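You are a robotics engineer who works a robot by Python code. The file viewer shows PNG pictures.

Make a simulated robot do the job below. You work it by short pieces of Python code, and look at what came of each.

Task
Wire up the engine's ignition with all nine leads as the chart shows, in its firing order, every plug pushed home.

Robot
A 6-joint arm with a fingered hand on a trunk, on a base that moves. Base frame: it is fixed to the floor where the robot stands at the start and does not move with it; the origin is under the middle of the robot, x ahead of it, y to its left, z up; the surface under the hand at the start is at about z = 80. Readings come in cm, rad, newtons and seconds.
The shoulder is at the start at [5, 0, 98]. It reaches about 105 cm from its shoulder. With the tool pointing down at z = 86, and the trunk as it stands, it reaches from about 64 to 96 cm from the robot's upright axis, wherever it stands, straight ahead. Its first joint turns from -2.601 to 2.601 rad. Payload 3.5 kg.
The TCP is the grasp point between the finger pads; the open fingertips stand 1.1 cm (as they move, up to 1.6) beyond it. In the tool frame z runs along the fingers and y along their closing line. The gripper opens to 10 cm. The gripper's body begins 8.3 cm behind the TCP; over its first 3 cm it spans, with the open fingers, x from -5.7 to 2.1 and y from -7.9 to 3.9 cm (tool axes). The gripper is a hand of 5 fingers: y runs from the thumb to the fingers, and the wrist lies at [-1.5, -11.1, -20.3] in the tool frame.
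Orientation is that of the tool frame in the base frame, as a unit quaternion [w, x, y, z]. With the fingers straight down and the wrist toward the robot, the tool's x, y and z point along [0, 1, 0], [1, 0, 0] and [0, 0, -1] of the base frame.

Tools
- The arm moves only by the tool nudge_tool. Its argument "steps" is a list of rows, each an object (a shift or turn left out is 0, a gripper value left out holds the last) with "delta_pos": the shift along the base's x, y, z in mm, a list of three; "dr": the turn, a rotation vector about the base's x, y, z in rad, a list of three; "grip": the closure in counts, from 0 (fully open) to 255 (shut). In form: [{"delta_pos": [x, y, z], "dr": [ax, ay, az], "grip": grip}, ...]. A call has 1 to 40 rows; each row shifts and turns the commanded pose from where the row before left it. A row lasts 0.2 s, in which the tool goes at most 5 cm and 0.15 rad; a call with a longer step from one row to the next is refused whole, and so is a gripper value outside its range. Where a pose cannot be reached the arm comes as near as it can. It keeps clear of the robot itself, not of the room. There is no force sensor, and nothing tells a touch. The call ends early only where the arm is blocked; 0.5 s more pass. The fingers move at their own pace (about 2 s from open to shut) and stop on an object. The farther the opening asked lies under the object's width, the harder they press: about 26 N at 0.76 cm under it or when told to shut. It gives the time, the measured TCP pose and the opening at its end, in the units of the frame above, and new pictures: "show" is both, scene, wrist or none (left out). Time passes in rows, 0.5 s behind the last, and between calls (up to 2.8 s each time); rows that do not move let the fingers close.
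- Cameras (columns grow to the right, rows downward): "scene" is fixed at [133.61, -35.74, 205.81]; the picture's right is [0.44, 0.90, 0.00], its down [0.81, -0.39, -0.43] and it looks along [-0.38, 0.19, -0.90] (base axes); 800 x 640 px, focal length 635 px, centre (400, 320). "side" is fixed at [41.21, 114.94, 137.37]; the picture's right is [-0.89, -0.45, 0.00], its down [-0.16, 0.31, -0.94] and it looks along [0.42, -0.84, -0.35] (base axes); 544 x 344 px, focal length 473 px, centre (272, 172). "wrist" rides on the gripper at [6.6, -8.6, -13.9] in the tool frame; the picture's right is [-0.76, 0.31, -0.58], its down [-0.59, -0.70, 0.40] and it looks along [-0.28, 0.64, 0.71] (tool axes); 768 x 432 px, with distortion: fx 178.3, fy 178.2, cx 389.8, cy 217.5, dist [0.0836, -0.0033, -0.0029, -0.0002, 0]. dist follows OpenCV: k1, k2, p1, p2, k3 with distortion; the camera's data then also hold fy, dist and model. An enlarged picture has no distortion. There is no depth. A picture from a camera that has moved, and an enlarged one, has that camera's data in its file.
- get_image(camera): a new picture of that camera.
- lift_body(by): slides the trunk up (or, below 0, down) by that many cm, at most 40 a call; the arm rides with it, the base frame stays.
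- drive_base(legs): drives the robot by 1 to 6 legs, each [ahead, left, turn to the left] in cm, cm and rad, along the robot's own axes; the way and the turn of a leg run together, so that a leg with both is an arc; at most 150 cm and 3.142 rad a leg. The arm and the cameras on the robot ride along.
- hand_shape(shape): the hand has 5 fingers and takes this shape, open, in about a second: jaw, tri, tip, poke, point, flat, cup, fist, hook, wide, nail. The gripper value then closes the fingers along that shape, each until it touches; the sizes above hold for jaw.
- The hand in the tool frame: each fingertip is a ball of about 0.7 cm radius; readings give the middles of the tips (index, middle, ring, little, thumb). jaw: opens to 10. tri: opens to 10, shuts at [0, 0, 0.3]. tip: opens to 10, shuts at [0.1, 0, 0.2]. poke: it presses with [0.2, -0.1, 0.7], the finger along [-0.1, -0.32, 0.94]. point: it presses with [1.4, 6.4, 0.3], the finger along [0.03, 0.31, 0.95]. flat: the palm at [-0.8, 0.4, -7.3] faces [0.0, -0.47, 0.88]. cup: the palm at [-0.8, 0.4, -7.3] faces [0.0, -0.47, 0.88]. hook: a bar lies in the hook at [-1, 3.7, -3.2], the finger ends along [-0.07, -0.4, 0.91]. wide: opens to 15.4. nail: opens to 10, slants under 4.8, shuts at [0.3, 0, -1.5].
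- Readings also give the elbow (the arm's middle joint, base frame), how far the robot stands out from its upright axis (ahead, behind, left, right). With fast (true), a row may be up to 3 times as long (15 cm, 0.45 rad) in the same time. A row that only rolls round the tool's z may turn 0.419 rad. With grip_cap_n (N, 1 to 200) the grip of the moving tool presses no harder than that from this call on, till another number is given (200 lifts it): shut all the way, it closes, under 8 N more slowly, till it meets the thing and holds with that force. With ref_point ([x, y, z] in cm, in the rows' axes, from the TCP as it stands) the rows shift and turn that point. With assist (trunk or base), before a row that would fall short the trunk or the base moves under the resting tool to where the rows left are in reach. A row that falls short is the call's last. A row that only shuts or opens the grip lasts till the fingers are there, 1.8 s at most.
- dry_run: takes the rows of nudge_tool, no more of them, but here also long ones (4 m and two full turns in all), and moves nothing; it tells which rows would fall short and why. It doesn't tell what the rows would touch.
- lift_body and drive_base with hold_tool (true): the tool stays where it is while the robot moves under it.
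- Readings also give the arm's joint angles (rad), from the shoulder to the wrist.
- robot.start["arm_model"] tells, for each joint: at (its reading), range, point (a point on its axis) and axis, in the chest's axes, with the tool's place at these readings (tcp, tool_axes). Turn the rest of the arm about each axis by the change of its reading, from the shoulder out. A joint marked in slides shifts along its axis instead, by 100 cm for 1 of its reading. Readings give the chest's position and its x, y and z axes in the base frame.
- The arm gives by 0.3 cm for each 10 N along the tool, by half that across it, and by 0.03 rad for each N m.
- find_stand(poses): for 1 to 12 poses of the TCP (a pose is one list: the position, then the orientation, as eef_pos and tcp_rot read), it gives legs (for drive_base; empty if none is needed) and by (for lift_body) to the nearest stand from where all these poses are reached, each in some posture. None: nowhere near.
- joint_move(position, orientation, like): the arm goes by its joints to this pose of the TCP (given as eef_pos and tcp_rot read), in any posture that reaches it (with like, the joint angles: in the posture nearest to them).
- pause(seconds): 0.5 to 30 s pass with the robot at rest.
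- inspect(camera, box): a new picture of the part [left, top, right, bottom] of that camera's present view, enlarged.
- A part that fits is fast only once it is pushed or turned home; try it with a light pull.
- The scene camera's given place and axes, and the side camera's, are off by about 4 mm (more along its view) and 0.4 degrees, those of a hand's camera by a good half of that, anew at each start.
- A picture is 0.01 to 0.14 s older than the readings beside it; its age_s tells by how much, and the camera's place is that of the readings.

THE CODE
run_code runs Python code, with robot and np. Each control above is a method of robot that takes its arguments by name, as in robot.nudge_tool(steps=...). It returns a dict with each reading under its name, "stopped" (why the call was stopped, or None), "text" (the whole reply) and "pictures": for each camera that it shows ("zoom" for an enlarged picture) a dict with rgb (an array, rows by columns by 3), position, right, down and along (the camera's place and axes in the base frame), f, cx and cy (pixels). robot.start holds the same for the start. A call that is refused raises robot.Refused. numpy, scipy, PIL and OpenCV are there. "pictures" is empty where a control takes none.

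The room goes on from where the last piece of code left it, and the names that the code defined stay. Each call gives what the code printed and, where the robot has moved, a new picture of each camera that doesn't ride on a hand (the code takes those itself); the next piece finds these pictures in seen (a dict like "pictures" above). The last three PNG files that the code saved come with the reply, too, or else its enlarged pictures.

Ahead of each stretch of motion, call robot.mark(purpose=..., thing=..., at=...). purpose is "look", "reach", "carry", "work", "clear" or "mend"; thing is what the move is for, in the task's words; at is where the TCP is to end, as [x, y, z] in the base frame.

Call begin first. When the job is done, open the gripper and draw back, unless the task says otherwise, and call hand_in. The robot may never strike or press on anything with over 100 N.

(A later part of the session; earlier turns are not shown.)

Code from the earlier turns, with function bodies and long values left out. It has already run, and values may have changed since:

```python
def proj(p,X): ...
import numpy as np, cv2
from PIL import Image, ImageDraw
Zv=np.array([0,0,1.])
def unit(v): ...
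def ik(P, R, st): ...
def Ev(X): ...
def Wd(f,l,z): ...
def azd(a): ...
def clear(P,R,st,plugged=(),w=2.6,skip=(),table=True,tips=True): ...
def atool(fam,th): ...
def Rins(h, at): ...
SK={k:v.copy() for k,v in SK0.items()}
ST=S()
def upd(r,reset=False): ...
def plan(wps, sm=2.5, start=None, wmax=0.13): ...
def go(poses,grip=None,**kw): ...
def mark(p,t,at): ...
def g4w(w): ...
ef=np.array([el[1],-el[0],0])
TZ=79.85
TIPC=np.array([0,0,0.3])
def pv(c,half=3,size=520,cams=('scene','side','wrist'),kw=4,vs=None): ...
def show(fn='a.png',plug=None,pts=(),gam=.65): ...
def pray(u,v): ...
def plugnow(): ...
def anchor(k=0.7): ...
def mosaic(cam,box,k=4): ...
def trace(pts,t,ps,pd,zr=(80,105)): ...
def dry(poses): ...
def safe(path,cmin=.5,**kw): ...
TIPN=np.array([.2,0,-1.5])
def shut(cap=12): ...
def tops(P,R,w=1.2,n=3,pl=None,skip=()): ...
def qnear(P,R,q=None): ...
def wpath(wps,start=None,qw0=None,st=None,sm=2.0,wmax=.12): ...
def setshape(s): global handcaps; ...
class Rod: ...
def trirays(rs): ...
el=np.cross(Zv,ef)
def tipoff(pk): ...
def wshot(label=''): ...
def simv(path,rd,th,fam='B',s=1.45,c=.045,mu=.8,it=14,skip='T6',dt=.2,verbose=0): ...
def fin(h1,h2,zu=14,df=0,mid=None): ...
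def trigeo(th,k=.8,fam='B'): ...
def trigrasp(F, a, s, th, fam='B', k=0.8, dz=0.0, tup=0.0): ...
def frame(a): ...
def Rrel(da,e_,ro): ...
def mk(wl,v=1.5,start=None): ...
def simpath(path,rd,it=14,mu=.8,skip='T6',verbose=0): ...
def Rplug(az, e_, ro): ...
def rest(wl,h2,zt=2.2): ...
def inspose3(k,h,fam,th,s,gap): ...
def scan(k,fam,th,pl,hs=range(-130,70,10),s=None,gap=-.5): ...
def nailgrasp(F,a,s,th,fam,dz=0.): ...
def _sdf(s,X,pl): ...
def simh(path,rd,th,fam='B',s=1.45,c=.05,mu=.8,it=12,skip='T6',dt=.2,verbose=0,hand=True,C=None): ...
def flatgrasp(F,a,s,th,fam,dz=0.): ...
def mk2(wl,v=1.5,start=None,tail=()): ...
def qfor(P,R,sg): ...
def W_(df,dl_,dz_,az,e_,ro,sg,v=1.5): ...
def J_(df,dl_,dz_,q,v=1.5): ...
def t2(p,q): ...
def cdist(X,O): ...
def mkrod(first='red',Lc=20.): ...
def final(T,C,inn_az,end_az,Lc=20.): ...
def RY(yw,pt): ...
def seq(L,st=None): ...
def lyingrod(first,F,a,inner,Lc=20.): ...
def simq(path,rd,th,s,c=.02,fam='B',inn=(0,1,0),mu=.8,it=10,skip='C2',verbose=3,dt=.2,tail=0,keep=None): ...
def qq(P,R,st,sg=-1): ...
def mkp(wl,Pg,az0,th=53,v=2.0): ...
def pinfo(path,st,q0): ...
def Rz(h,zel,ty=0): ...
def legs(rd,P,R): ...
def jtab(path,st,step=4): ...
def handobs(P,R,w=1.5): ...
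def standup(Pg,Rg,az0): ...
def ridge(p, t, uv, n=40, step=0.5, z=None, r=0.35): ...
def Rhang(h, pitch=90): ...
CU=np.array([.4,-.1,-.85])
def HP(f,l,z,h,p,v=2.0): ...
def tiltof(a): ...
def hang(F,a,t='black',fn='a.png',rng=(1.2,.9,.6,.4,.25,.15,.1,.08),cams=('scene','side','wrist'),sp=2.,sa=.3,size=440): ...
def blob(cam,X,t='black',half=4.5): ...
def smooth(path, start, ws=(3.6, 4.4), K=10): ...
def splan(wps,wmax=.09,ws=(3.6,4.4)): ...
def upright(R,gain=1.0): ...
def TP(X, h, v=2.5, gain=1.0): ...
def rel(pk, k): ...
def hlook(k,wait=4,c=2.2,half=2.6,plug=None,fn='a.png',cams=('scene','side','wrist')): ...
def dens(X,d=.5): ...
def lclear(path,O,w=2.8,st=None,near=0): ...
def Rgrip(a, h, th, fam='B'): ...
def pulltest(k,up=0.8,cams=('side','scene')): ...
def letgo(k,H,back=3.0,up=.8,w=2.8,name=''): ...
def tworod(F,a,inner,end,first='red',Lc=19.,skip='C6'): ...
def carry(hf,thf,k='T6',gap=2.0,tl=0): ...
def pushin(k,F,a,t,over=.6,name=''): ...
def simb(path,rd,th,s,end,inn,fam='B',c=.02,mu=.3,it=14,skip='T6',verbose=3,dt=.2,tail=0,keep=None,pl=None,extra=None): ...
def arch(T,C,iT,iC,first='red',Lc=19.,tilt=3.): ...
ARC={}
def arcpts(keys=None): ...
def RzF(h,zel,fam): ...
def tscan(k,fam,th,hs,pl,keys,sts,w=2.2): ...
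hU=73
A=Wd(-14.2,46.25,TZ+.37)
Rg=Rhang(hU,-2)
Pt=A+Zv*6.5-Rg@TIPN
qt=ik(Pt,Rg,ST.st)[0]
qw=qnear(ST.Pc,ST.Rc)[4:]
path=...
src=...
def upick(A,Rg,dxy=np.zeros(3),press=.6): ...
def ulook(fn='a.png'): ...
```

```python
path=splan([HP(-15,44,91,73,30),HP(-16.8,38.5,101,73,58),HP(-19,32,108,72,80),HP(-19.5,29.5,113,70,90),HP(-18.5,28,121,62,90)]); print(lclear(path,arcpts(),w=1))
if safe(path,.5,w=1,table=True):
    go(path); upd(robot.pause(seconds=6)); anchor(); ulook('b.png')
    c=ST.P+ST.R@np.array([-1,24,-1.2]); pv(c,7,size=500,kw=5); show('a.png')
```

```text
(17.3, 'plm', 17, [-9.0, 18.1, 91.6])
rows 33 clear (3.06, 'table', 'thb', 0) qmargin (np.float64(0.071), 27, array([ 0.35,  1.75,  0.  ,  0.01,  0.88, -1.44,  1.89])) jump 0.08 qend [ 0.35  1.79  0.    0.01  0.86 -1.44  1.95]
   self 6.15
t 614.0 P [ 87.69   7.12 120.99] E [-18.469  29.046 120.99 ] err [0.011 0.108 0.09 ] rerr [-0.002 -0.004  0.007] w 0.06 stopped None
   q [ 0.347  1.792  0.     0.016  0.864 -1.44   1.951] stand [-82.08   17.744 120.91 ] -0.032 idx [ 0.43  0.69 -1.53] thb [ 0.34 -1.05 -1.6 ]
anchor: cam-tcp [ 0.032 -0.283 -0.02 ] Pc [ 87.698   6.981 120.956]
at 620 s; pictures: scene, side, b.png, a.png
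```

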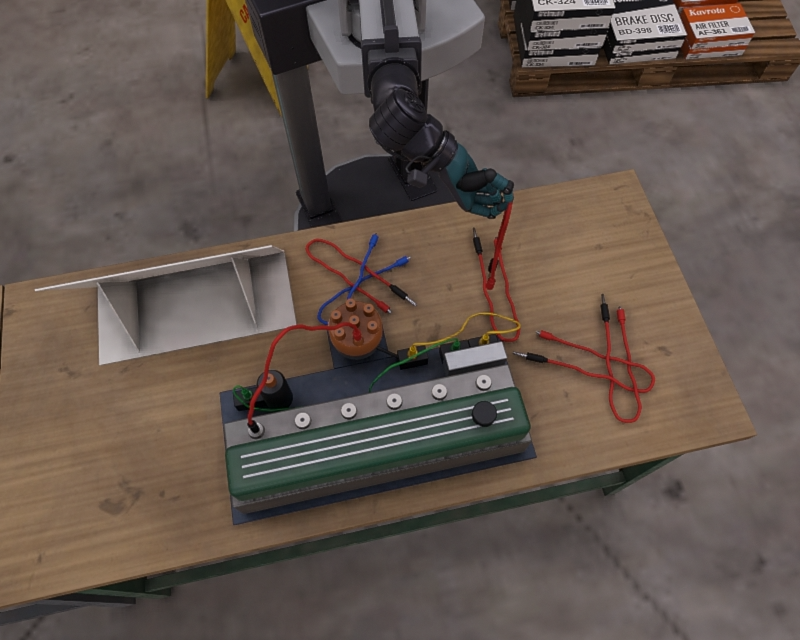

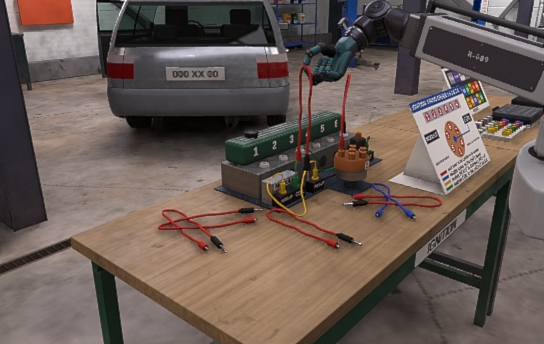

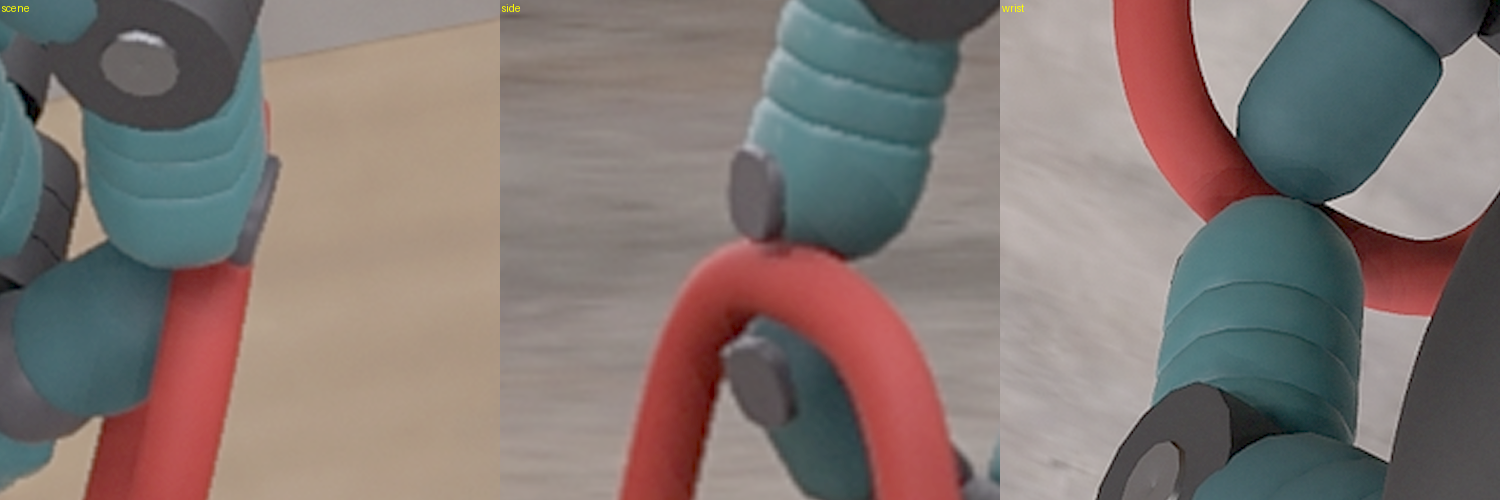

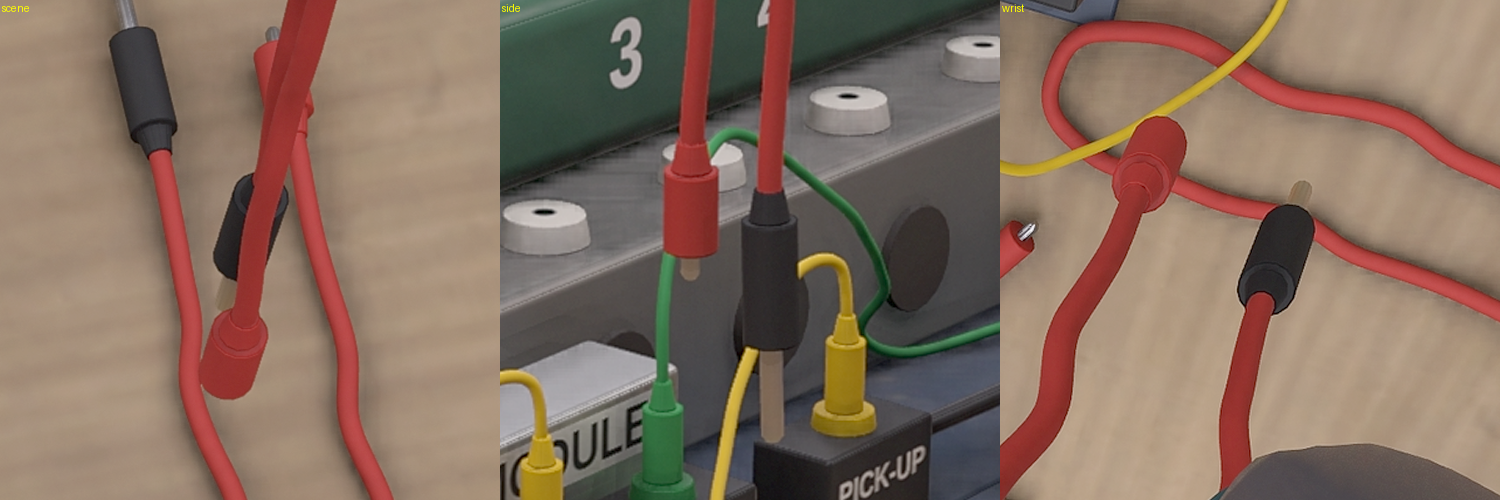

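```python
Yt,e=trirays([pray(225,301),pray(772,432),pray(1301,191)]); Y2,e2=trirays([pray(262,200),pray(770,221),pray(1266,287)]); a=unit(Yt-Y2); print(e,e2,tiltof(a),np.linalg.norm(Yt-Y2))
F,a=hang(Yt-a*2.7,a,rng=(.3,.2,.15,.1,.08),sp=.3,sa=.05)
ST.Ft=ST.Rc.T@(F-ST.Pc); ST.at=ST.Rc.T@a; ST.t='black'; print(ST.Ft,ST.at)
Yr,e=trirays([pray(230,370),pray(690,250),pray(1158,144)]); print(ST.Rc.T@(Yr-ST.Pc),e)
for h in(5,10,15,20): P,R,_=TP(SK['C2']+Zv,h,gain=1.5); print(h,ik(P,R,ST.st)[0].round(2))
```

```text
[0.09, 0.05, 0.11] [0.08, 0.09, 0.09] [-2.  -1.4] 6.254119979566656
black F [-20.72  28.78  94.64] tip [-20.81  28.8   91.64] tilt [-1.6  0.4] [('scene', 25, 0.047), ('side', 24, 0.047), ('wrist', 47, 0.034)]
[-2.048 26.31  -1.224] [-0.031  0.999 -0.008]
[ 2.403 25.023 -0.856] [0.19, 0.07, 0.2]
5 [ 0.31  1.74  0.    0.11  0.17 -0.82  2.87]
10 [ 0.34  1.74  0.    0.11  0.3  -0.85  2.72]
15 [ 0.37  1.74  0.    0.12  0.41 -0.88  2.58]
20 [ 0.39  1.74  0.    0.12  0.51 -0.93  2.45]
at 620 s; pictures: a.png
```

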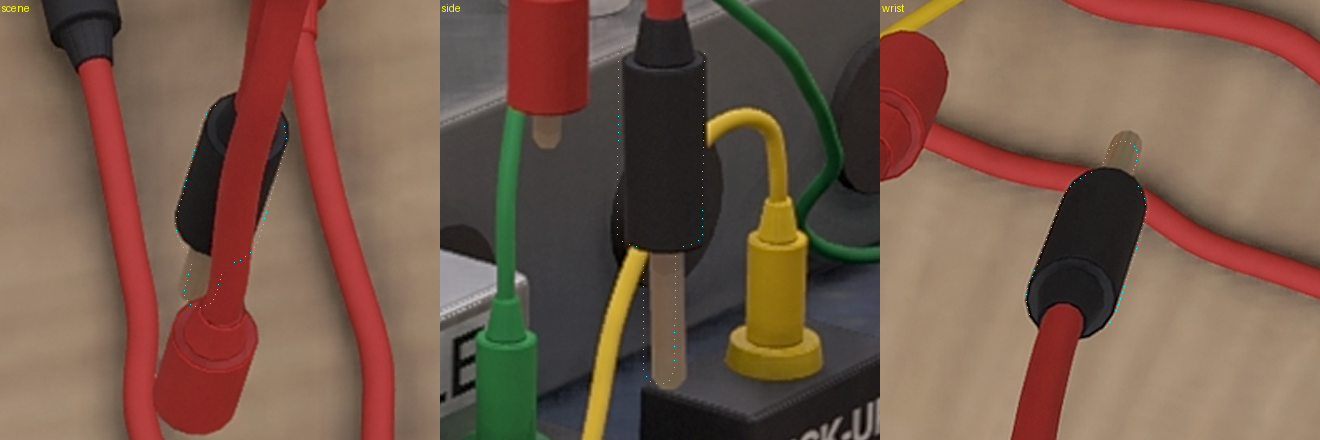

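```python
a=unit(-Zv+np.radians(-1.9)*ef+np.radians(-.6)*el); ST.at=ST.Rc.T@a; F=Yt-a*2.7; ST.Ft=ST.Rc.T@(F-ST.Pc)
path=splan([TP(Wd(-15,25,97.5),45,2.2,1.3),TP(Wd(-2,14.5,98),10,2.2,1.3),TP(SK['C2']+Zv*4,6,1.5,1.3),TP(SK['C2']+Zv*1.1,6,1.0,1.3)]); print(lclear(path,arcpts(),w=1))
if safe(path,.5,w=1,table=True):
    mark('carry','red lead to cylinder 2',path[-1][0]); go(path); upd(robot.pause(seconds=5)); anchor()
    hlook('C2',0,c=3.5,half=4.5,plug=plugnow()+('black',))
```

```text
(18.3, 'plm', 25, [-9.9, -5.9, 105.7])
rows 26 clear (19.38, 'pT6', 'plm', 25) qmargin (np.float64(0.082), 0, array([ 0.35,  1.8 ,  0.  ,  0.02,  0.86, -1.44,  1.95])) jump 0.08 qend [ 0.33  1.74  0.    0.1   0.23 -0.8   2.82]
   self 6.16
t 625.5 P [102.21 -13.67 120.52] E [  0.514  12.232 120.52 ] err [0.015 0.116 0.042] rerr [ 0.004 -0.001 -0.001] w 0.05 stopped None
   q [ 0.323  1.738  0.     0.101  0.229 -0.803  2.826] stand [-82.056  17.729 120.91 ] -0.032 idx [ 0.43  0.69 -1.53] thb [ 0.34 -1.05 -1.6 ]
anchor: cam-tcp [-0.045 -0.22  -0.192] Pc [102.19  -13.782 120.447]
at 631 s; pictures: scene, side, a.png
```

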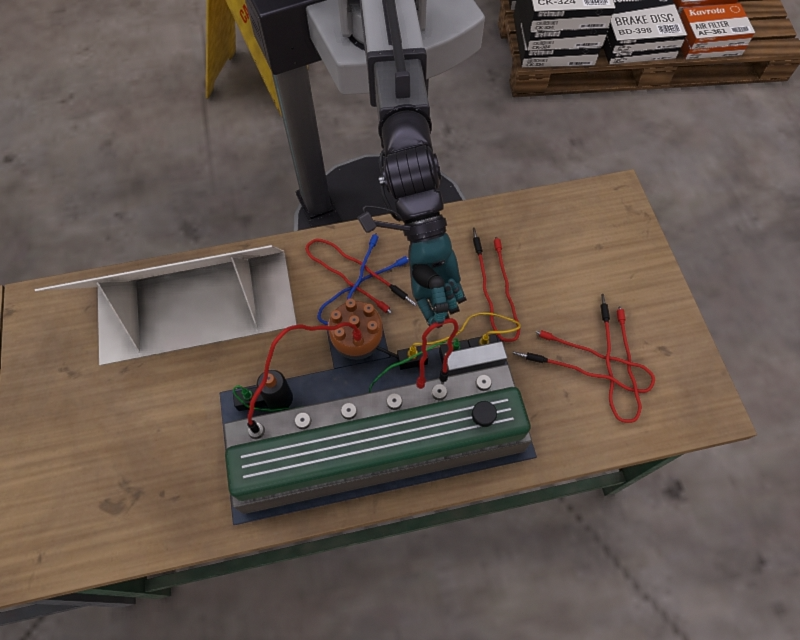

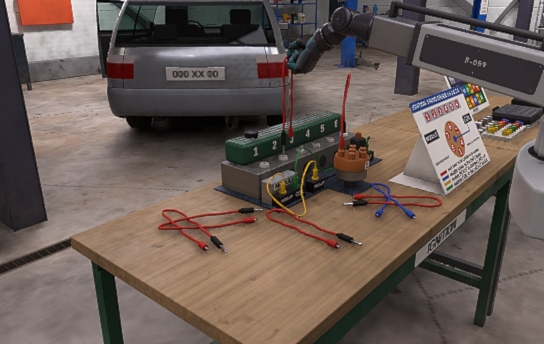

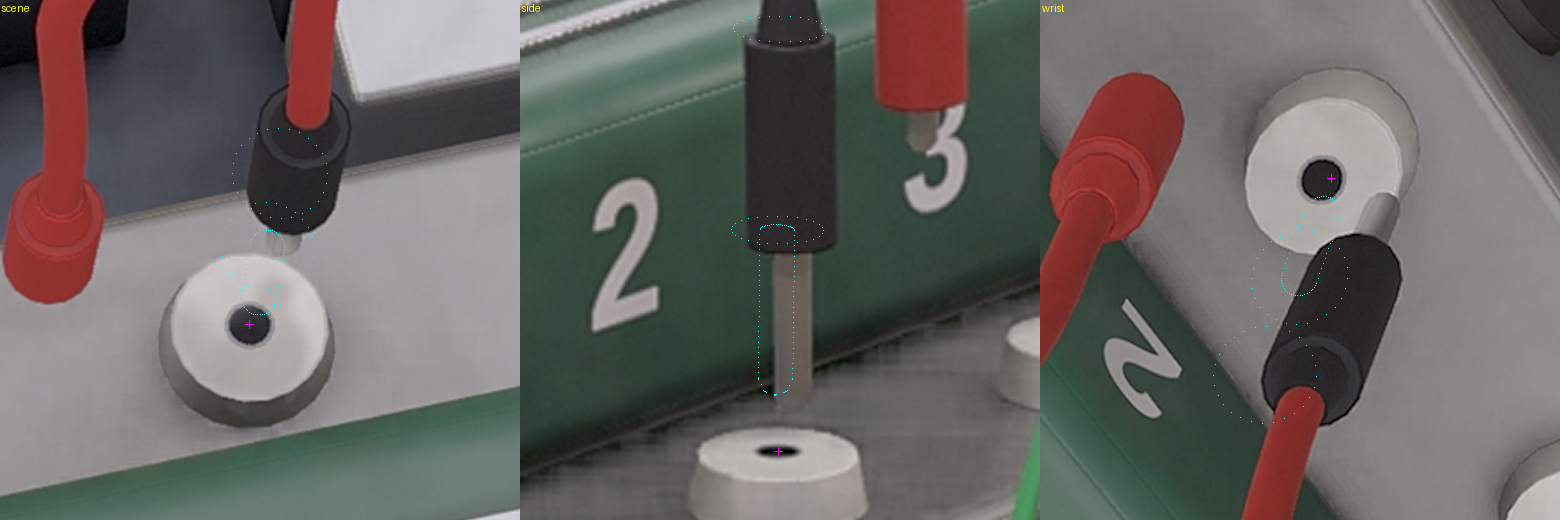

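```python
Y=rel([((282,241),(250,324)),((794,395),(777,451)),((1381,211),(1321,180))],'C2')
Y2=rel([((304,128),(250,324)),((790,41),(777,451)),((1309,378),(1321,180))],'C2'); a=unit(Y-Y2); print(tiltof(a),np.linalg.norm(Y-Y2))
d=SK['C2']+Zv*(.3+.35)-Y
go(splan([(ST.Pc+d,None,.6)])); hlook('C2',4,c=1.4)
```

```text
rel f,l,z [-0.96  0.74  1.4 ] resid [0.03, 0.01, 0.03]
rel f,l,z [-0.73  0.66  7.68] resid [0.03, 0.01, 0.03]
[-2.   0.7] 6.2849662815680025
t 632.9 P [102.92 -14.58 119.7 ] E [  1.417  11.513 119.7  ] err [-0.025  0.148  0.003] rerr [ 0.002  0.001 -0.001] w 0.06 stopped None
   q [ 0.335  1.724  0.     0.11   0.244 -0.791  2.806] stand [-82.047  17.732 120.91 ] -0.032 idx [ 0.43  0.69 -1.53] thb [ 0.22 -0.89 -1.53]
at 637 s; pictures: scene, side, a.png
```

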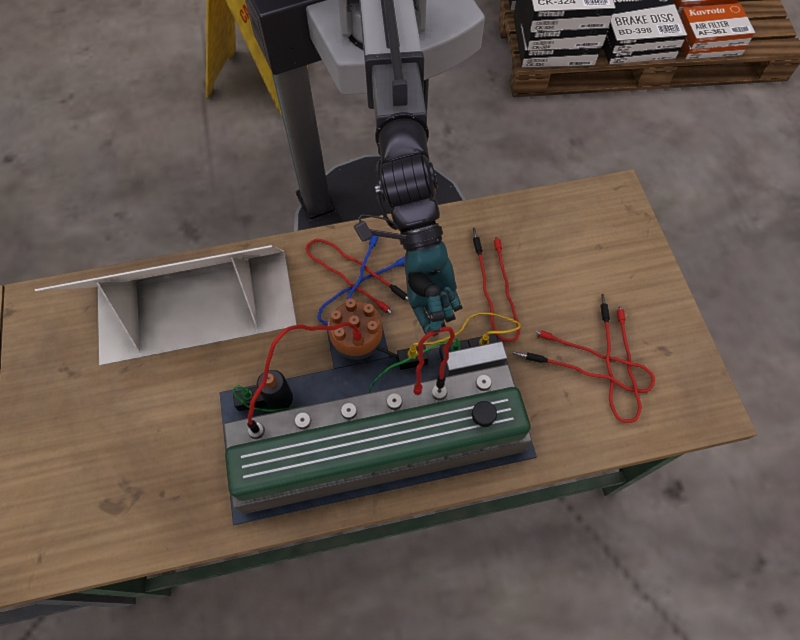

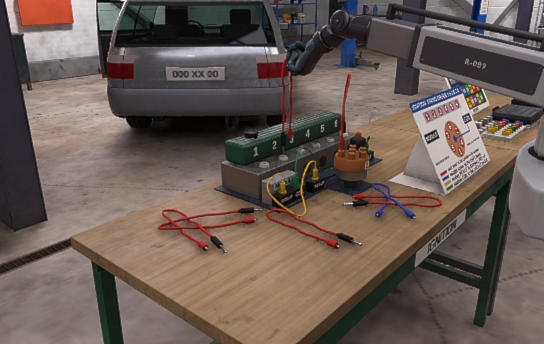

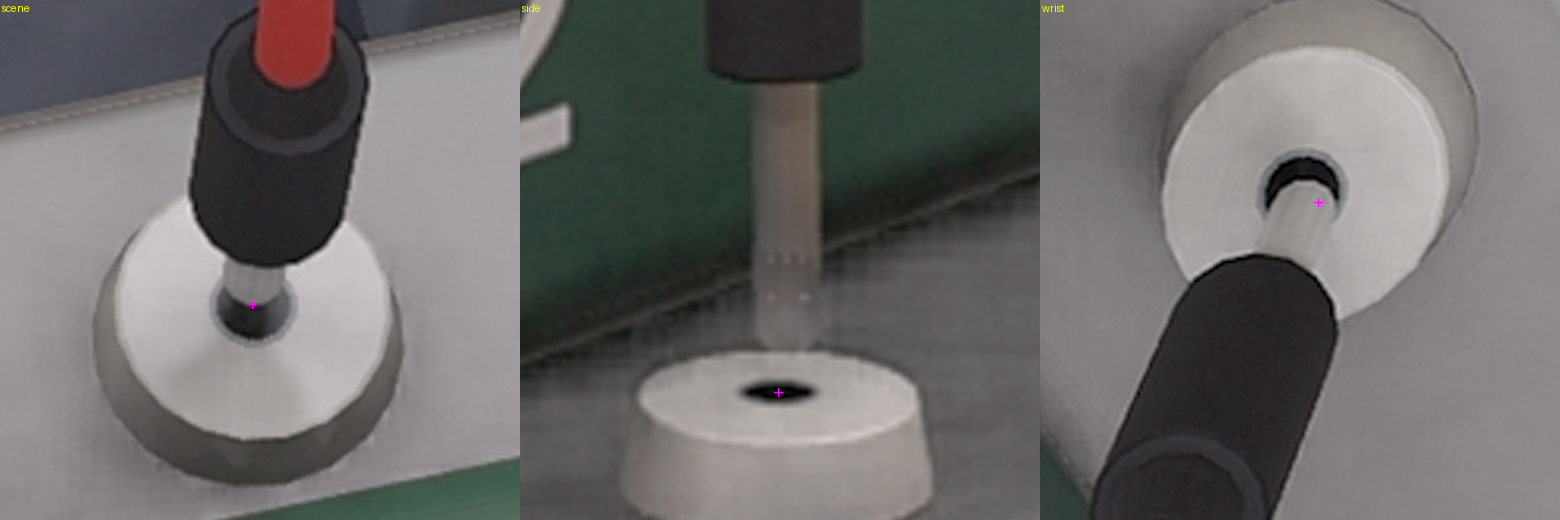

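```python
Y=rel([((252,276),(254,304)),((788,322),(778,392)),((1307,208),(1303,191))],'C2')
d=SK['C2']-Y; gap=-d[2]-.3; d[2]=0; P0=ST.Pc+d; sh=-.5*ef+.2*el
P1=P0-Zv*(gap+1.7)+sh+azd(-85)*1.3
mark('work','lower the black pin into cylinder 2',P1)
go(splan([(P0-Zv*.1,None,.3),(P0-Zv*(gap+.5),None,.3),(P0-Zv*(gap+1.1)+sh,None,.35),(P1,None,.5)],ws=(3.6,)))
hlook('C2',0,c=2.5,half=4)
```

```text
rel f,l,z [-0.11 -0.03  0.72] resid [0.04, 0.03, 0.06]
t 640.1 P [102.32 -15.63 117.65] E [  1.079  10.352 117.65 ] err [-0.105  0.067  0.072] rerr [ 0.002  0.001 -0.001] w 0.04 stopped None
   q [ 0.354  1.689  0.     0.106  0.276 -0.763  2.766] stand [-82.066  17.727 120.91 ] -0.032 idx [ 0.43  0.69 -1.53] thb [ 0.27 -0.96 -1.6 ]
at 640 s; pictures: scene, side, a.png
```

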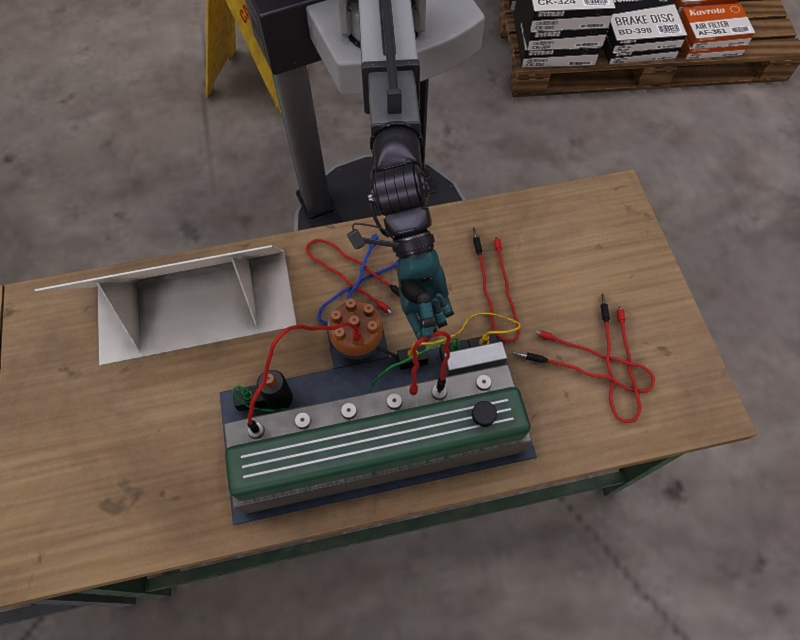

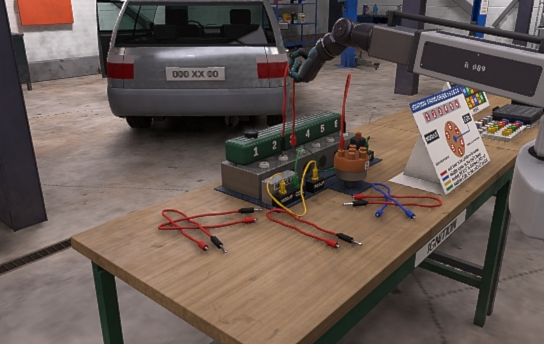

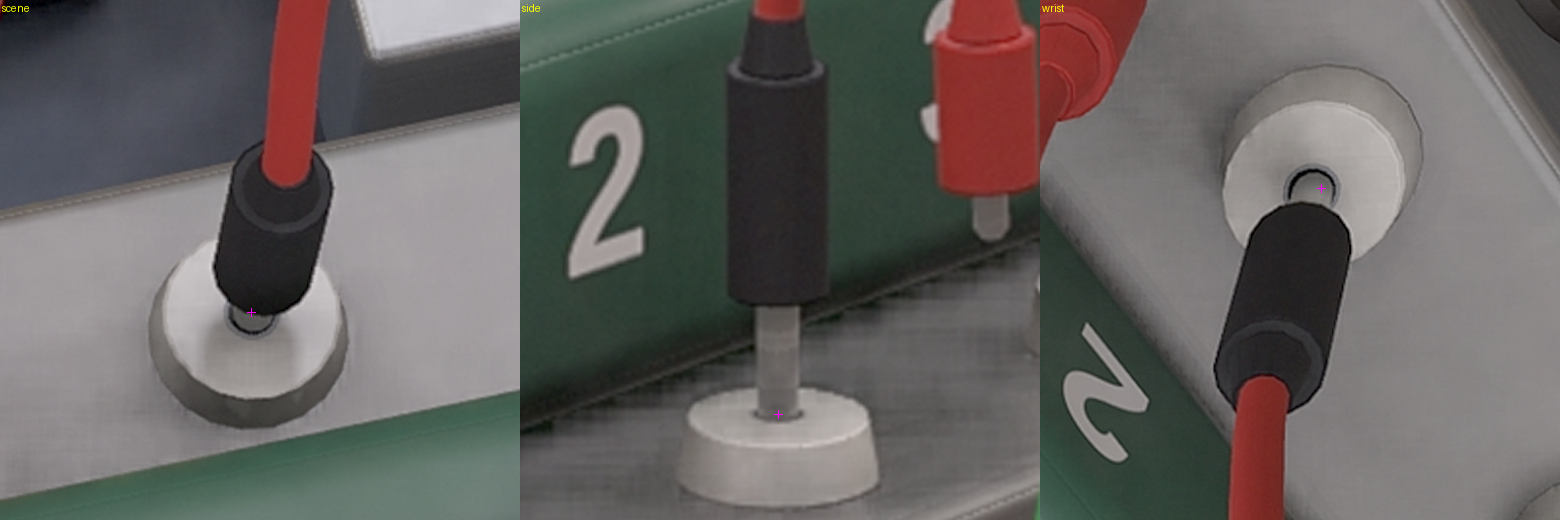

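```python
src='''
def urelease(inner,side=4.,dz=-.3,back=6.):
    z=ST.Rc[:,2]; P1=ST.Pc+azd(inner)*side+Zv*dz; P2=P1-z*back-Zv*.3; mark('clear','bend of the red lead',P2)
    p1=splan([(P1,None,.9)],ws=(3.6,)); path=p1+[(P1,ST.Rc)]*2+plan([(P2,None,1.3)],start=(P1,ST.Rc),sm=2)
    if not safe(path,.5,w=3,table=True): raise RuntimeError('unsafe')
    go(path,grip={len(p1)-1:g4w(3.0)}); upd(robot.pause(seconds=3))
'''
open('lib35.py','w').write(src); exec(src)
urelease(-87,4.0,-.2,5.5)
hlook('C2',0,c=3,half=6)
ps=mosaic('scene',(370,310,490,420),k=6); Image.fromarray(ps['rgb']).save('b.png')
pd=mosaic('side',(255,60,355,175),k=6); Image.fromarray(pd['rgb']).save('c.png')
```

```text
rows 18 clear (12.89, 'pT6', 'idx', 17) qmargin (np.float64(0.239), 0, array([ 0.36,  1.69,  0.  ,  0.11,  0.28, -0.76,  2.76])) jump 0.02 qend [ 0.45  1.69  0.    0.06  0.38 -0.79  2.63]
   self 6.23
t 644.9 P [ 96.26 -18.84 116.99] E [ -4.061   5.813 116.99 ] err [0.015 0.067 0.102] rerr [-0.    -0.001  0.003] w 2.95 stopped None
   q [ 0.454  1.684  0.     0.063  0.386 -0.789  2.63 ] stand [-82.073  17.715 120.91 ] -0.032 idx [ 0.23  2.19 -1.39] thb [ 0.28 -2.3  -1.49]
at 648 s; pictures: scene, side, a.png, b.png, c.png
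```

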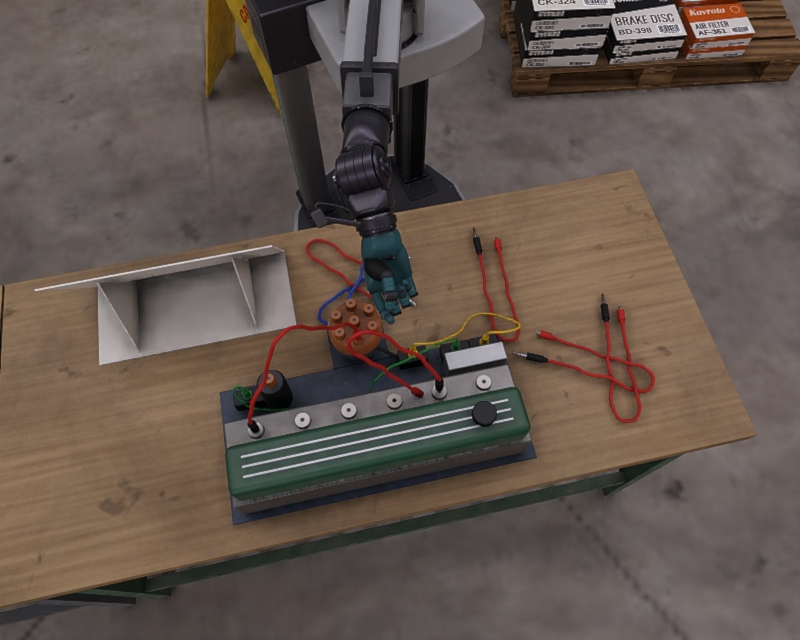

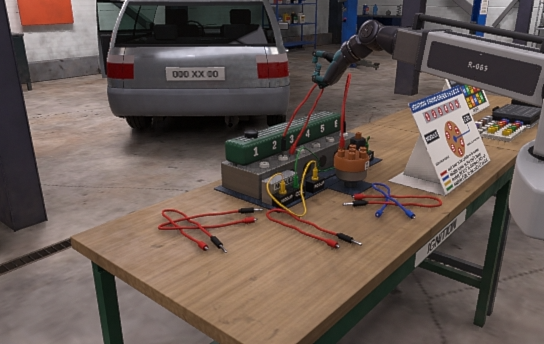

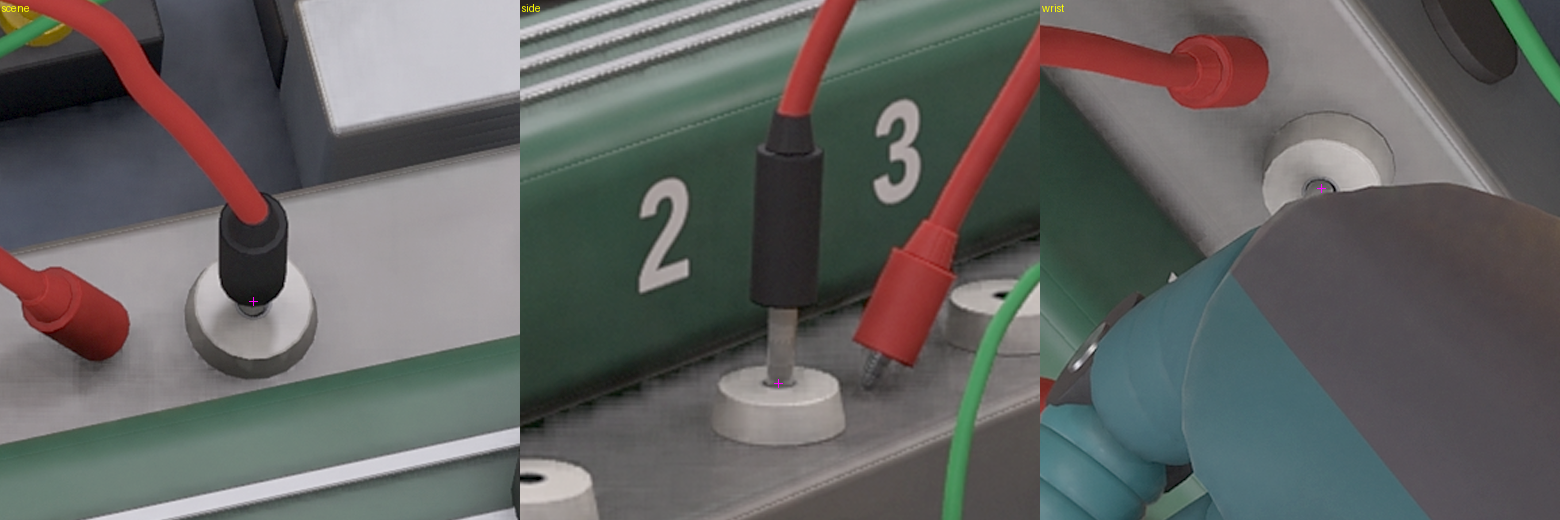

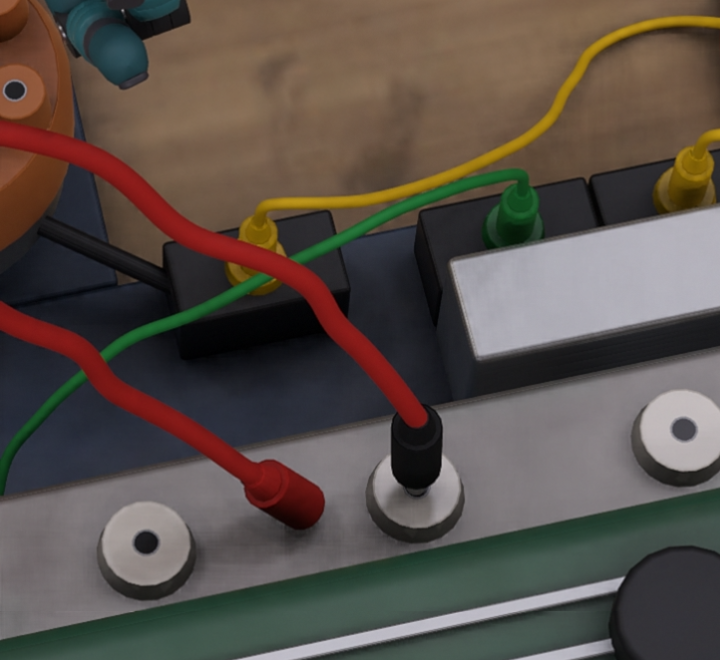

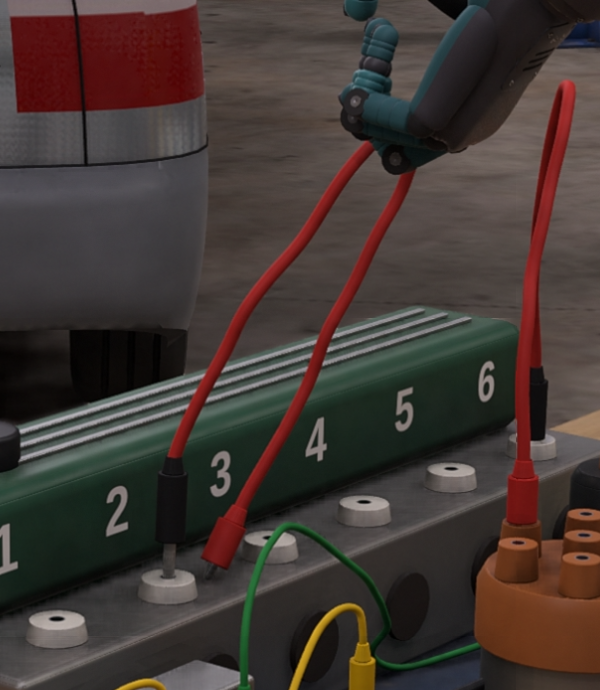

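```python
Y2=rel([((253,226),(254,302)),((790,150),(778,383))],'C2'); ab=unit(SK['C2']-Y2); Fb=Y2+ab*3.6; print(tiltof(ab),Fb[2]-SK['C2'][2])
ps=mosaic('scene',(330,300,470,420),k=6); im=Image.fromarray(ps['rgb']); im.save('a.png')
Xa=ridge(ps,'red',[(655,475),(635,445)],n=110,z=102,step=.45); uv=proj(ps,Xa); d=ImageDraw.Draw(im); d.point([tuple(x) for x in uv],fill=(0,255,255)); im.save('a.png')
o=trace([tuple(np.round(x)) for x in uv[::5]],'red',ps,pd,zr=(88,118))
```

```text
rel f,l,z [-0.01 -0.33  5.55] resid [0.01, 0.01]
[0.1 3.5] 1.9579861427831986
(np.float64(654.0), np.float64(475.0)) [[-0.1, 12.8, 96.6], [6.2, 10.2, 115.3], [6.5, 10.1, 116.2]]
(np.float64(605.0), np.float64(414.0)) [[-3.5, 12.2, 93.3], [-1.0, 11.3, 100.2], [4.5, 9.3, 115.8]]
(np.float64(556.0), np.float64(353.0)) [[-4.5, 10.8, 96.6], [-2.0, 10.0, 103.4], [3.3, 8.3, 117.4]]
(np.float64(487.0), np.float64(315.0)) [[-5.1, 8.7, 99.6], [-2.7, 8.1, 105.6]]
(np.float64(415.0), np.float64(286.0)) [[-5.1, 6.5, 102.8], [-3.3, 6.1, 107.4]]
(np.float64(357.0), np.float64(233.0)) [[-5.9, 5.0, 105.7], [-4.1, 4.7, 109.8]]
(np.float64(284.0), np.float64(203.0)) [[-6.1, 3.0, 108.3], [-4.7, 2.9, 111.4]]
(np.float64(207.0), np.float64(192.0)) [[-13.6, 1.5, 93.2], [-6.1, 0.9, 110.1]]
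(np.float64(136.0), np.float64(228.0)) [[-12.5, -1.0, 94.0]]
(np.float64(125.0), np.float64(299.0)) [[-11.1, -1.8, 91.8], [-3.9, -1.8, 109.2]]
(np.float64(189.0), np.float64(342.0)) [[-3.3, -0.3, 106.6], [-1.8, -0.4, 110.3]]
(np.float64(256.0), np.float64(384.0)) [[-2.8, 1.4, 103.7], [-1.0, 1.2, 108.2]]
(np.float64(327.0), np.float64(417.0)) [[-2.4, 3.3, 101.0], [-0.5, 3.0, 106.0]]
(np.float64(386.0), np.float64(467.0)) [[-1.8, 4.9, 97.4], [0.6, 4.4, 104.0]]
(np.float64(453.0), np.float64(508.0)) [[-1.1, 6.8, 94.5], [1.3, 6.2, 101.5], [6.3, 5.0, 116.3]]
(np.float64(519.0), np.float64(551.0)) [[-0.3, 8.8, 91.2], [2.0, 8.1, 98.4], [7.4, 6.5, 115.1]]
at 648 s; pictures: a.png
```

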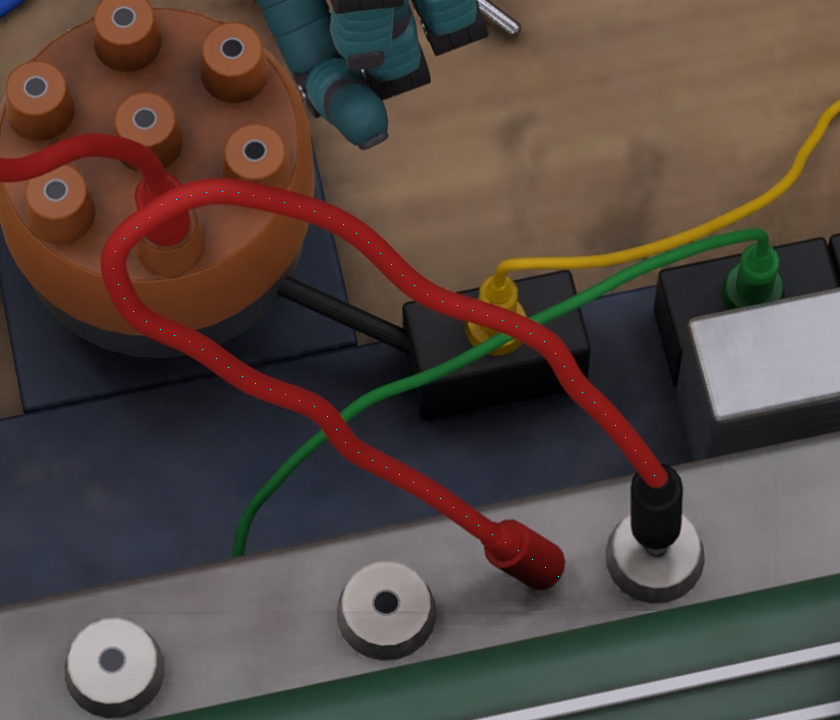

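```python
O=dens([Y2]+[Wd(*p) for p in [(-.1,12.8,96.6),(-1,11.3,100.2),(-2,10,103.4),(-2.7,8.1,105.6),(-3.3,6.1,107.4),(-4.1,4.7,109.8),(-4.7,2.9,111.4),(-5,.9,112.3),(-4.6,-1,111.8),(-3.9,-1.8,109.2),(-3.3,-.3,106.6),(-2.8,1.4,103.7),(-2.4,3.3,101),(-1.8,4.9,97.4),(-1.1,6.8,94.5),(-.3,8.8,91.2),(0,10,88.8)]])
setshape('tip'); Og=dens(ARC['g'])
for h in (-35,-20,-5,10,25):
  for th in (50,56,62):
    R=Rins(h,atool('B',th)); P=SK['C2']+Zv*2.9-R@TIPC; P1=P+Zv*1.95
    print(h,th,ik(P,R,ST.st)[0][3:].round(2),tops(P,R,2.6,2,skip=('sC2',)),lclear([(P1,R)],O,near=2.5)[:2],lclear([(P,R),(P-azd(h)*2.5+Zv,R)],Og)[:3])
```

```text
-35 50 [ 0.26 -0.91 -1.51  2.7 ] [('cover', 1.01, 'thb'), ('pMC', 3.26, 'lit')] (1.1, 'idx') (0.2, 'rng', 1)
-35 56 [ 0.27 -0.84 -1.55  2.61] [('cover', 1.01, 'thb'), ('block', 3.42, 'thb')] (0.9, 'idx') (0.6, 'rng', 1)
-35 62 [ 0.28 -0.77 -1.6   2.52] [('cover', 0.91, 'thb'), ('block', 3.42, 'thb')] (0.6, 'idx') (1.1, 'rng', 1)
-20 50 [ 0.21 -0.94 -1.29  2.55] [('cover', 1.5, 'thb'), ('block', 3.42, 'thb')] (1.0, 'idx') (-0.8, 'lit', 0)
-20 56 [ 0.23 -0.86 -1.34  2.44] [('cover', 1.5, 'thb'), ('block', 3.42, 'thb')] (0.6, 'idx') (-0.4, 'lit', 0)
-20 62 [ 0.24 -0.8  -1.4   2.34] [('cover', 1.5, 'thb'), ('block', 3.42, 'thb')] (0.3, 'idx') (0.2, 'lit', 0)
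-5 50 [ 0.17 -0.92 -1.04  2.36] [('cover', 2.03, 'thb'), ('pDP', 2.93, 'lit')] (0.7, 'idx') (-1.1, 'lit', 0)
-5 56 [ 0.19 -0.85 -1.12  2.25] [('cover', 2.03, 'thb'), ('block', 3.42, 'thb')] (0.5, 'idx') (-0.6, 'lit', 0)
-5 62 [ 0.2  -0.79 -1.2   2.14] [('cover', 2.03, 'thb'), ('block', 3.42, 'thb')] (-0.3, 'plm') (0.2, 'lit', 0)
10 50 [ 0.15 -0.84 -0.79  2.12] [('cover', 1.87, 'idx'), ('pDP', 2.7, 'lit')] (0.7, 'idx') (-0.7, 'lit', 0)
10 56 [ 0.16 -0.77 -0.89  2.  ] [('cover', 1.86, 'idx'), ('pDP', 3.37, 'lit')] (-0.2, 'plm') (-0.0, 'lit', 0)
10 62 [ 0.17 -0.72 -0.98  1.9 ] [('cover', 1.85, 'idx'), ('block', 3.42, 'thb')] (-1.1, 'plm') (0.7, 'lit', 0)
25 50 [ 0.13 -0.62 -0.57  1.74] [('cover', 1.37, 'idx'), ('block', 3.42, 'thb')] (0.3, 'plm') (0.2, 'lit', 0)
25 56 [ 0.14 -0.59 -0.68  1.65] [('cover', 1.36, 'idx'), ('block', 3.42, 'thb')] (-0.5, 'plm') (0.7, 'rng', 1)
25 62 [ 0.15 -0.57 -0.79  1.58] [('cover', 1.35, 'idx'), ('block', 3.42, 'thb')] (-1.3, 'plm') (1.1, 'rng', 1)
at 648 s; pictures: none, as the robot has not moved
```

```python
h1=-30; Rg=Rins(h1,atool('B',59)); G=Fb-ab*2.85; Pg=G-Rg@TIPC; H=azd(h1)
Pm=Pg-H*8+Zv*11+el*2; Pa=Pg-H*5+Zv*4; Pb=Pg-H*2.2+Zv*.8; qm=ik(Pm,Rg,ST.st)[0][4:]; qa=ik(Pa,Rg,ST.st)[0][4:]; qb=ik(Pb,Rg,ST.st)[0][4:]; qw=qnear(ST.Pc,ST.Rc)[4:]
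setshape('nail'); pathA=wpath([(Wd(-5,13,117),qw*.75+qm*.25,2.2),(Pm,qm,2.5)]); okA=safe(pathA,.5,w=3,table=True); print(lclear(pathA,O,w=3),lclear(pathA,arcpts(),w=3))
setshape('tip'); print(lclear(pathA[-1:],O,w=10),clear(*pathA[-1],ST.st,ST.plugged,w=10))
if okA:
    mark('reach','black plug in cylinder 2',Pg); go(pathA); upd(robot.hand_shape(shape='tip'))
    path=wpath([(Pa,qa,1.4),(Pb,qb,.9)]); print(lclear(path,O,w=3.2),lclear(path,arcpts(),w=3.2))
    if safe(path,.5,w=3.2,table=True):
        go(path,grip=g4w(3.0)); anchor()
        T=(ST.Pc+ST.tips@ST.Rc.T)[[0,4]]; pv(G-H*1,3.6,size=520); show('a.png',(Fb,ab,'black'),pts=list(T))
```

```text
rows 17 clear (13.05, 'pT6', 'idx', 0) qmargin (np.float64(0.304), 16, array([-0.03,  1.6 ,  0.  ,  0.19, -0.81, -1.7 ,  2.45])) jump 0.08 qend [-0.03  1.6   0.    0.19 -0.81 -1.7   2.45]
   self 6.28
(2.6, 'idx', 0, [-4.6, 3.2, 111.2]) (11.4, 'plm', 0, [-10.1, -5.6, 105.4])
(7.9, 'idx', 0, [-2.3, 9.2, 104.3]) (11.37, 'cover', 'thb')
t 651.8 P [ 96.36  -5.37 106.02] E [ -7.116  18.932 106.02 ] err [-0.056 -0.033  0.056] rerr [-0.004  0.004  0.004] w 2.95 stopped None
   q [-0.033  1.593  0.     0.194 -0.817 -1.703  2.443] stand [-82.049  17.783 120.91 ] -0.032 idx [ 0.23  2.19 -1.39] thb [ 0.28 -2.3  -1.49]
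(2.0, 'idx', 12, [-0.0, 12.8, 96.0]) (2.2, 'rng', 12, [-7.7, 14.0, 94.1])
rows 13 clear (2.93, 'cover', 'thb', 12) qmargin (np.float64(0.309), 0, array([-0.03,  1.59,  0.  ,  0.19, -0.81, -1.7 ,  2.45])) jump 0.02 qend [ 0.05  1.45  0.    0.24 -0.81 -1.54  2.49]
   self 6.28
t 655.6 P [100.22 -11.02  95.76] E [-2.041 14.343 95.76 ] err [ 0.068  0.257 -0.004] rerr [-0.002  0.004  0.005] w 2.99 stopped None
   q [ 0.049  1.45   0.     0.239 -0.817 -1.546  2.494] stand [-82.035  17.724 120.97 ] -0.032 idx [-0.03  2.23  0.37] thb [ 0.   -2.33  0.28]
anchor: cam-tcp [ 0.098 -0.124 -0.054] Pc [100.234 -11.141  95.742]
at 656 s; pictures: scene, side, a.png
```

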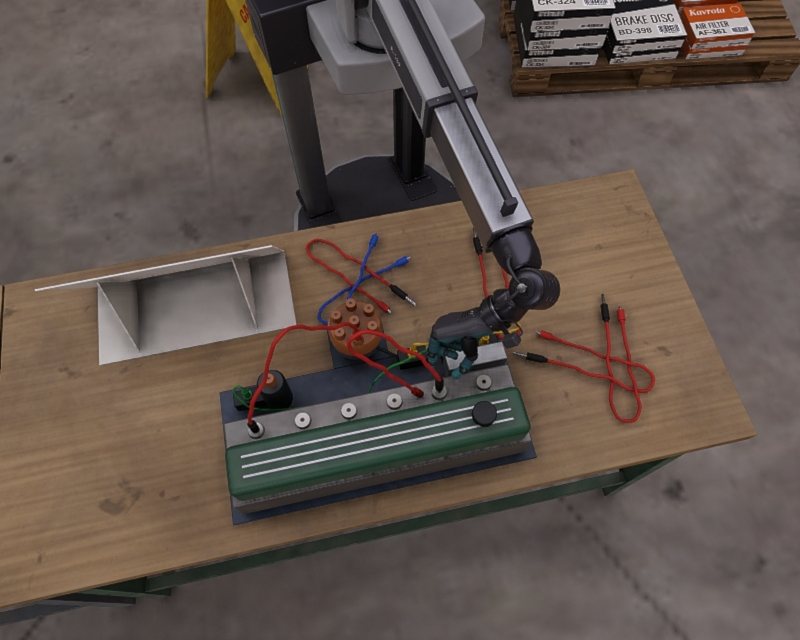

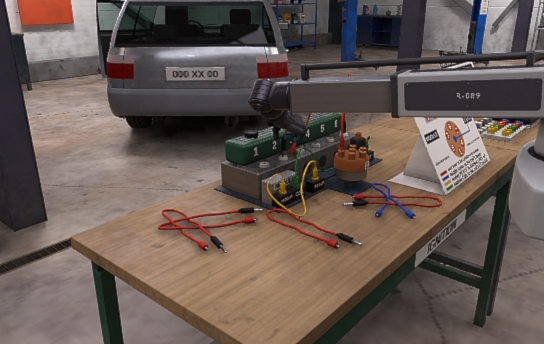

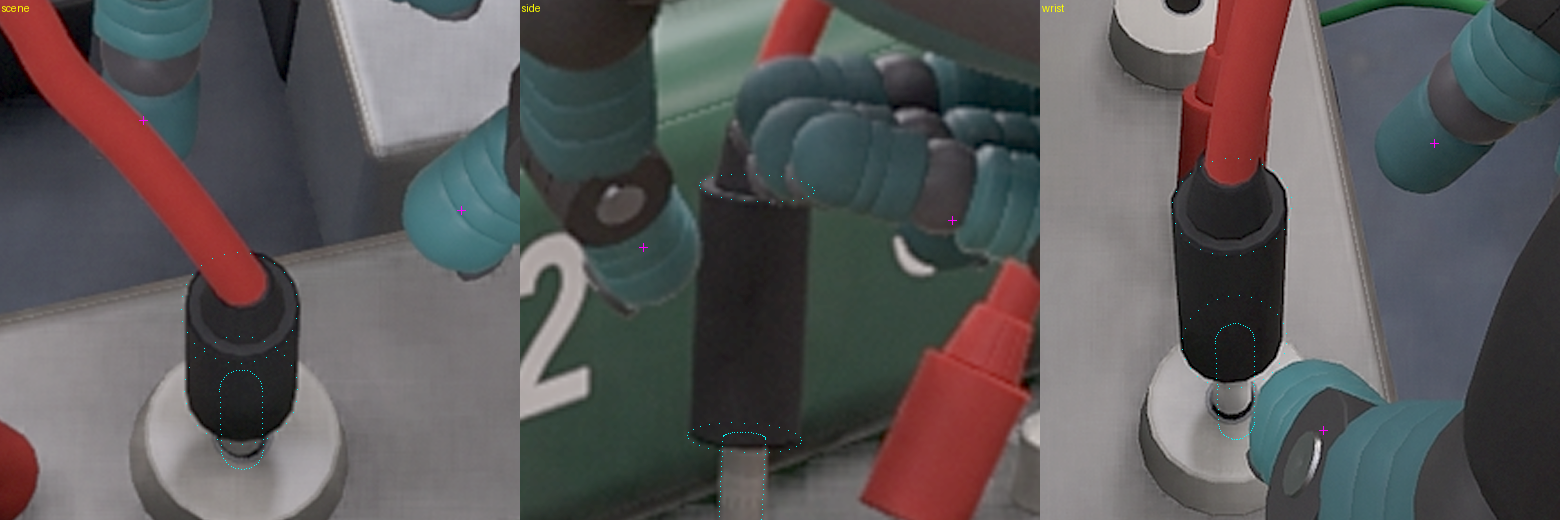

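```python
src='''
def blackhome(k,Fb,Rg,s=2.85,dl=np.zeros(3)):
    gap=Fb[2]-SK[k][2]; Pg=SK[k]+Zv*(gap+s)-Rg@np.array([0,.18,.25])-dl
    go(plan([(Pg,Rg,.7)],sm=1.5)); shut(200); ST.t='black'
    z0=ST.P[2]; path=plan([(ST.Pc-Zv*(gap+.6),None,.4)],sm=1.5)
    if not dry(path): raise RuntimeError('reach')
    mark('work','push the black plug home in cylinder '+k[1],path[-1][0]); go(path); print('travel',round(z0-ST.P[2],2),'needed',round(gap,2))
    pv(SK[k]+Zv*1.5,3.0,size=520,kw=2.8); show('a.png',(SK[k],-Zv,'black'))
'''
open('lib36.py','w').write(src); exec(src)
blackhome('C2',Fb,Rg)
```

```text
t 657.1 P [102.   -12.41  94.95] E [ 0.015 13.408 94.95 ] err [ 0.033 -0.01   0.024] rerr [-0.002  0.004  0.004] w 2.99 stopped None
   q [ 0.066  1.442  0.     0.258 -0.819 -1.527  2.487] stand [-82.032  17.715 120.97 ] -0.032 idx [-0.03  2.23  0.37] thb [ 0.   -2.33  0.28]
t 659.4 P [102.02 -12.36  94.94] E [ 0.022 13.461 94.94 ] err [0.053 0.04  0.014] rerr [-0.004 -0.003 -0.004] w 0.2 stopped None
   q [ 0.065  1.442  0.     0.26  -0.815 -1.532  2.496] stand [-82.013  17.719 120.98 ] -0.032 idx [0.19 0.79 0.14] thb [ 0.14 -0.79  0.2 ]
!! time_s: 661.6
eef_pos: [101.84, -12.69, 93.88]
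tcp_rot: [0.103, 0.893, -0.358, 0.252]
width: 0.03
shape: tip
fingertips: [[0.33, 0.6, 0.08], [-0.77, -1.53, -4.87], [-2.23, -2.02, -5.54], [-3.22, -1.73, -6.23], [0.83, -0.42, 0.2]]
joint angles: [0.066, 1.422, 0.0, 0.262, -0.824, -1.515, 2.51]
elbow: [91.66, 4.71, 111.75]
joints allow a turn about the tool's z of: [0.698, -1.92]
trunk travel left (down, up): [-70.6, 0.4]
robot x, y, heading: [23.12, 10.93, -0.034]
stands out: [86.2, 31.9, 31.0, 31.0]
chest position: [23.14, 10.91, 121.14]
chest axes: [[0.9995, -0.0318, 0.0024], [0.0318, 0.9995, -0.0005], [-0.0024, 0.0006, 1.0]]
t 661.6 P [101.84 -12.69  93.88] E [-0.075 13.098 93.88 ] err [-0.127 -0.29   1.512] rerr [-0.01  -0.005 -0.004] w 0.03 stopped None
   q [ 0.066  1.422  0.     0.262 -0.824 -1.515  2.51 ] stand [-82.113  17.623 121.14 ] -0.032 idx [0.33 0.6  0.08] thb [ 0.83 -0.42  0.2 ]
Traceback (most recent call last):
  File "code323", line 11, in <module>
    blackhome('C2',Fb,Rg)
    ~~~~~~~~~^^^^^^^^^^^^
RuntimeError: move fell short
at 662 s; pictures: scene, side
```

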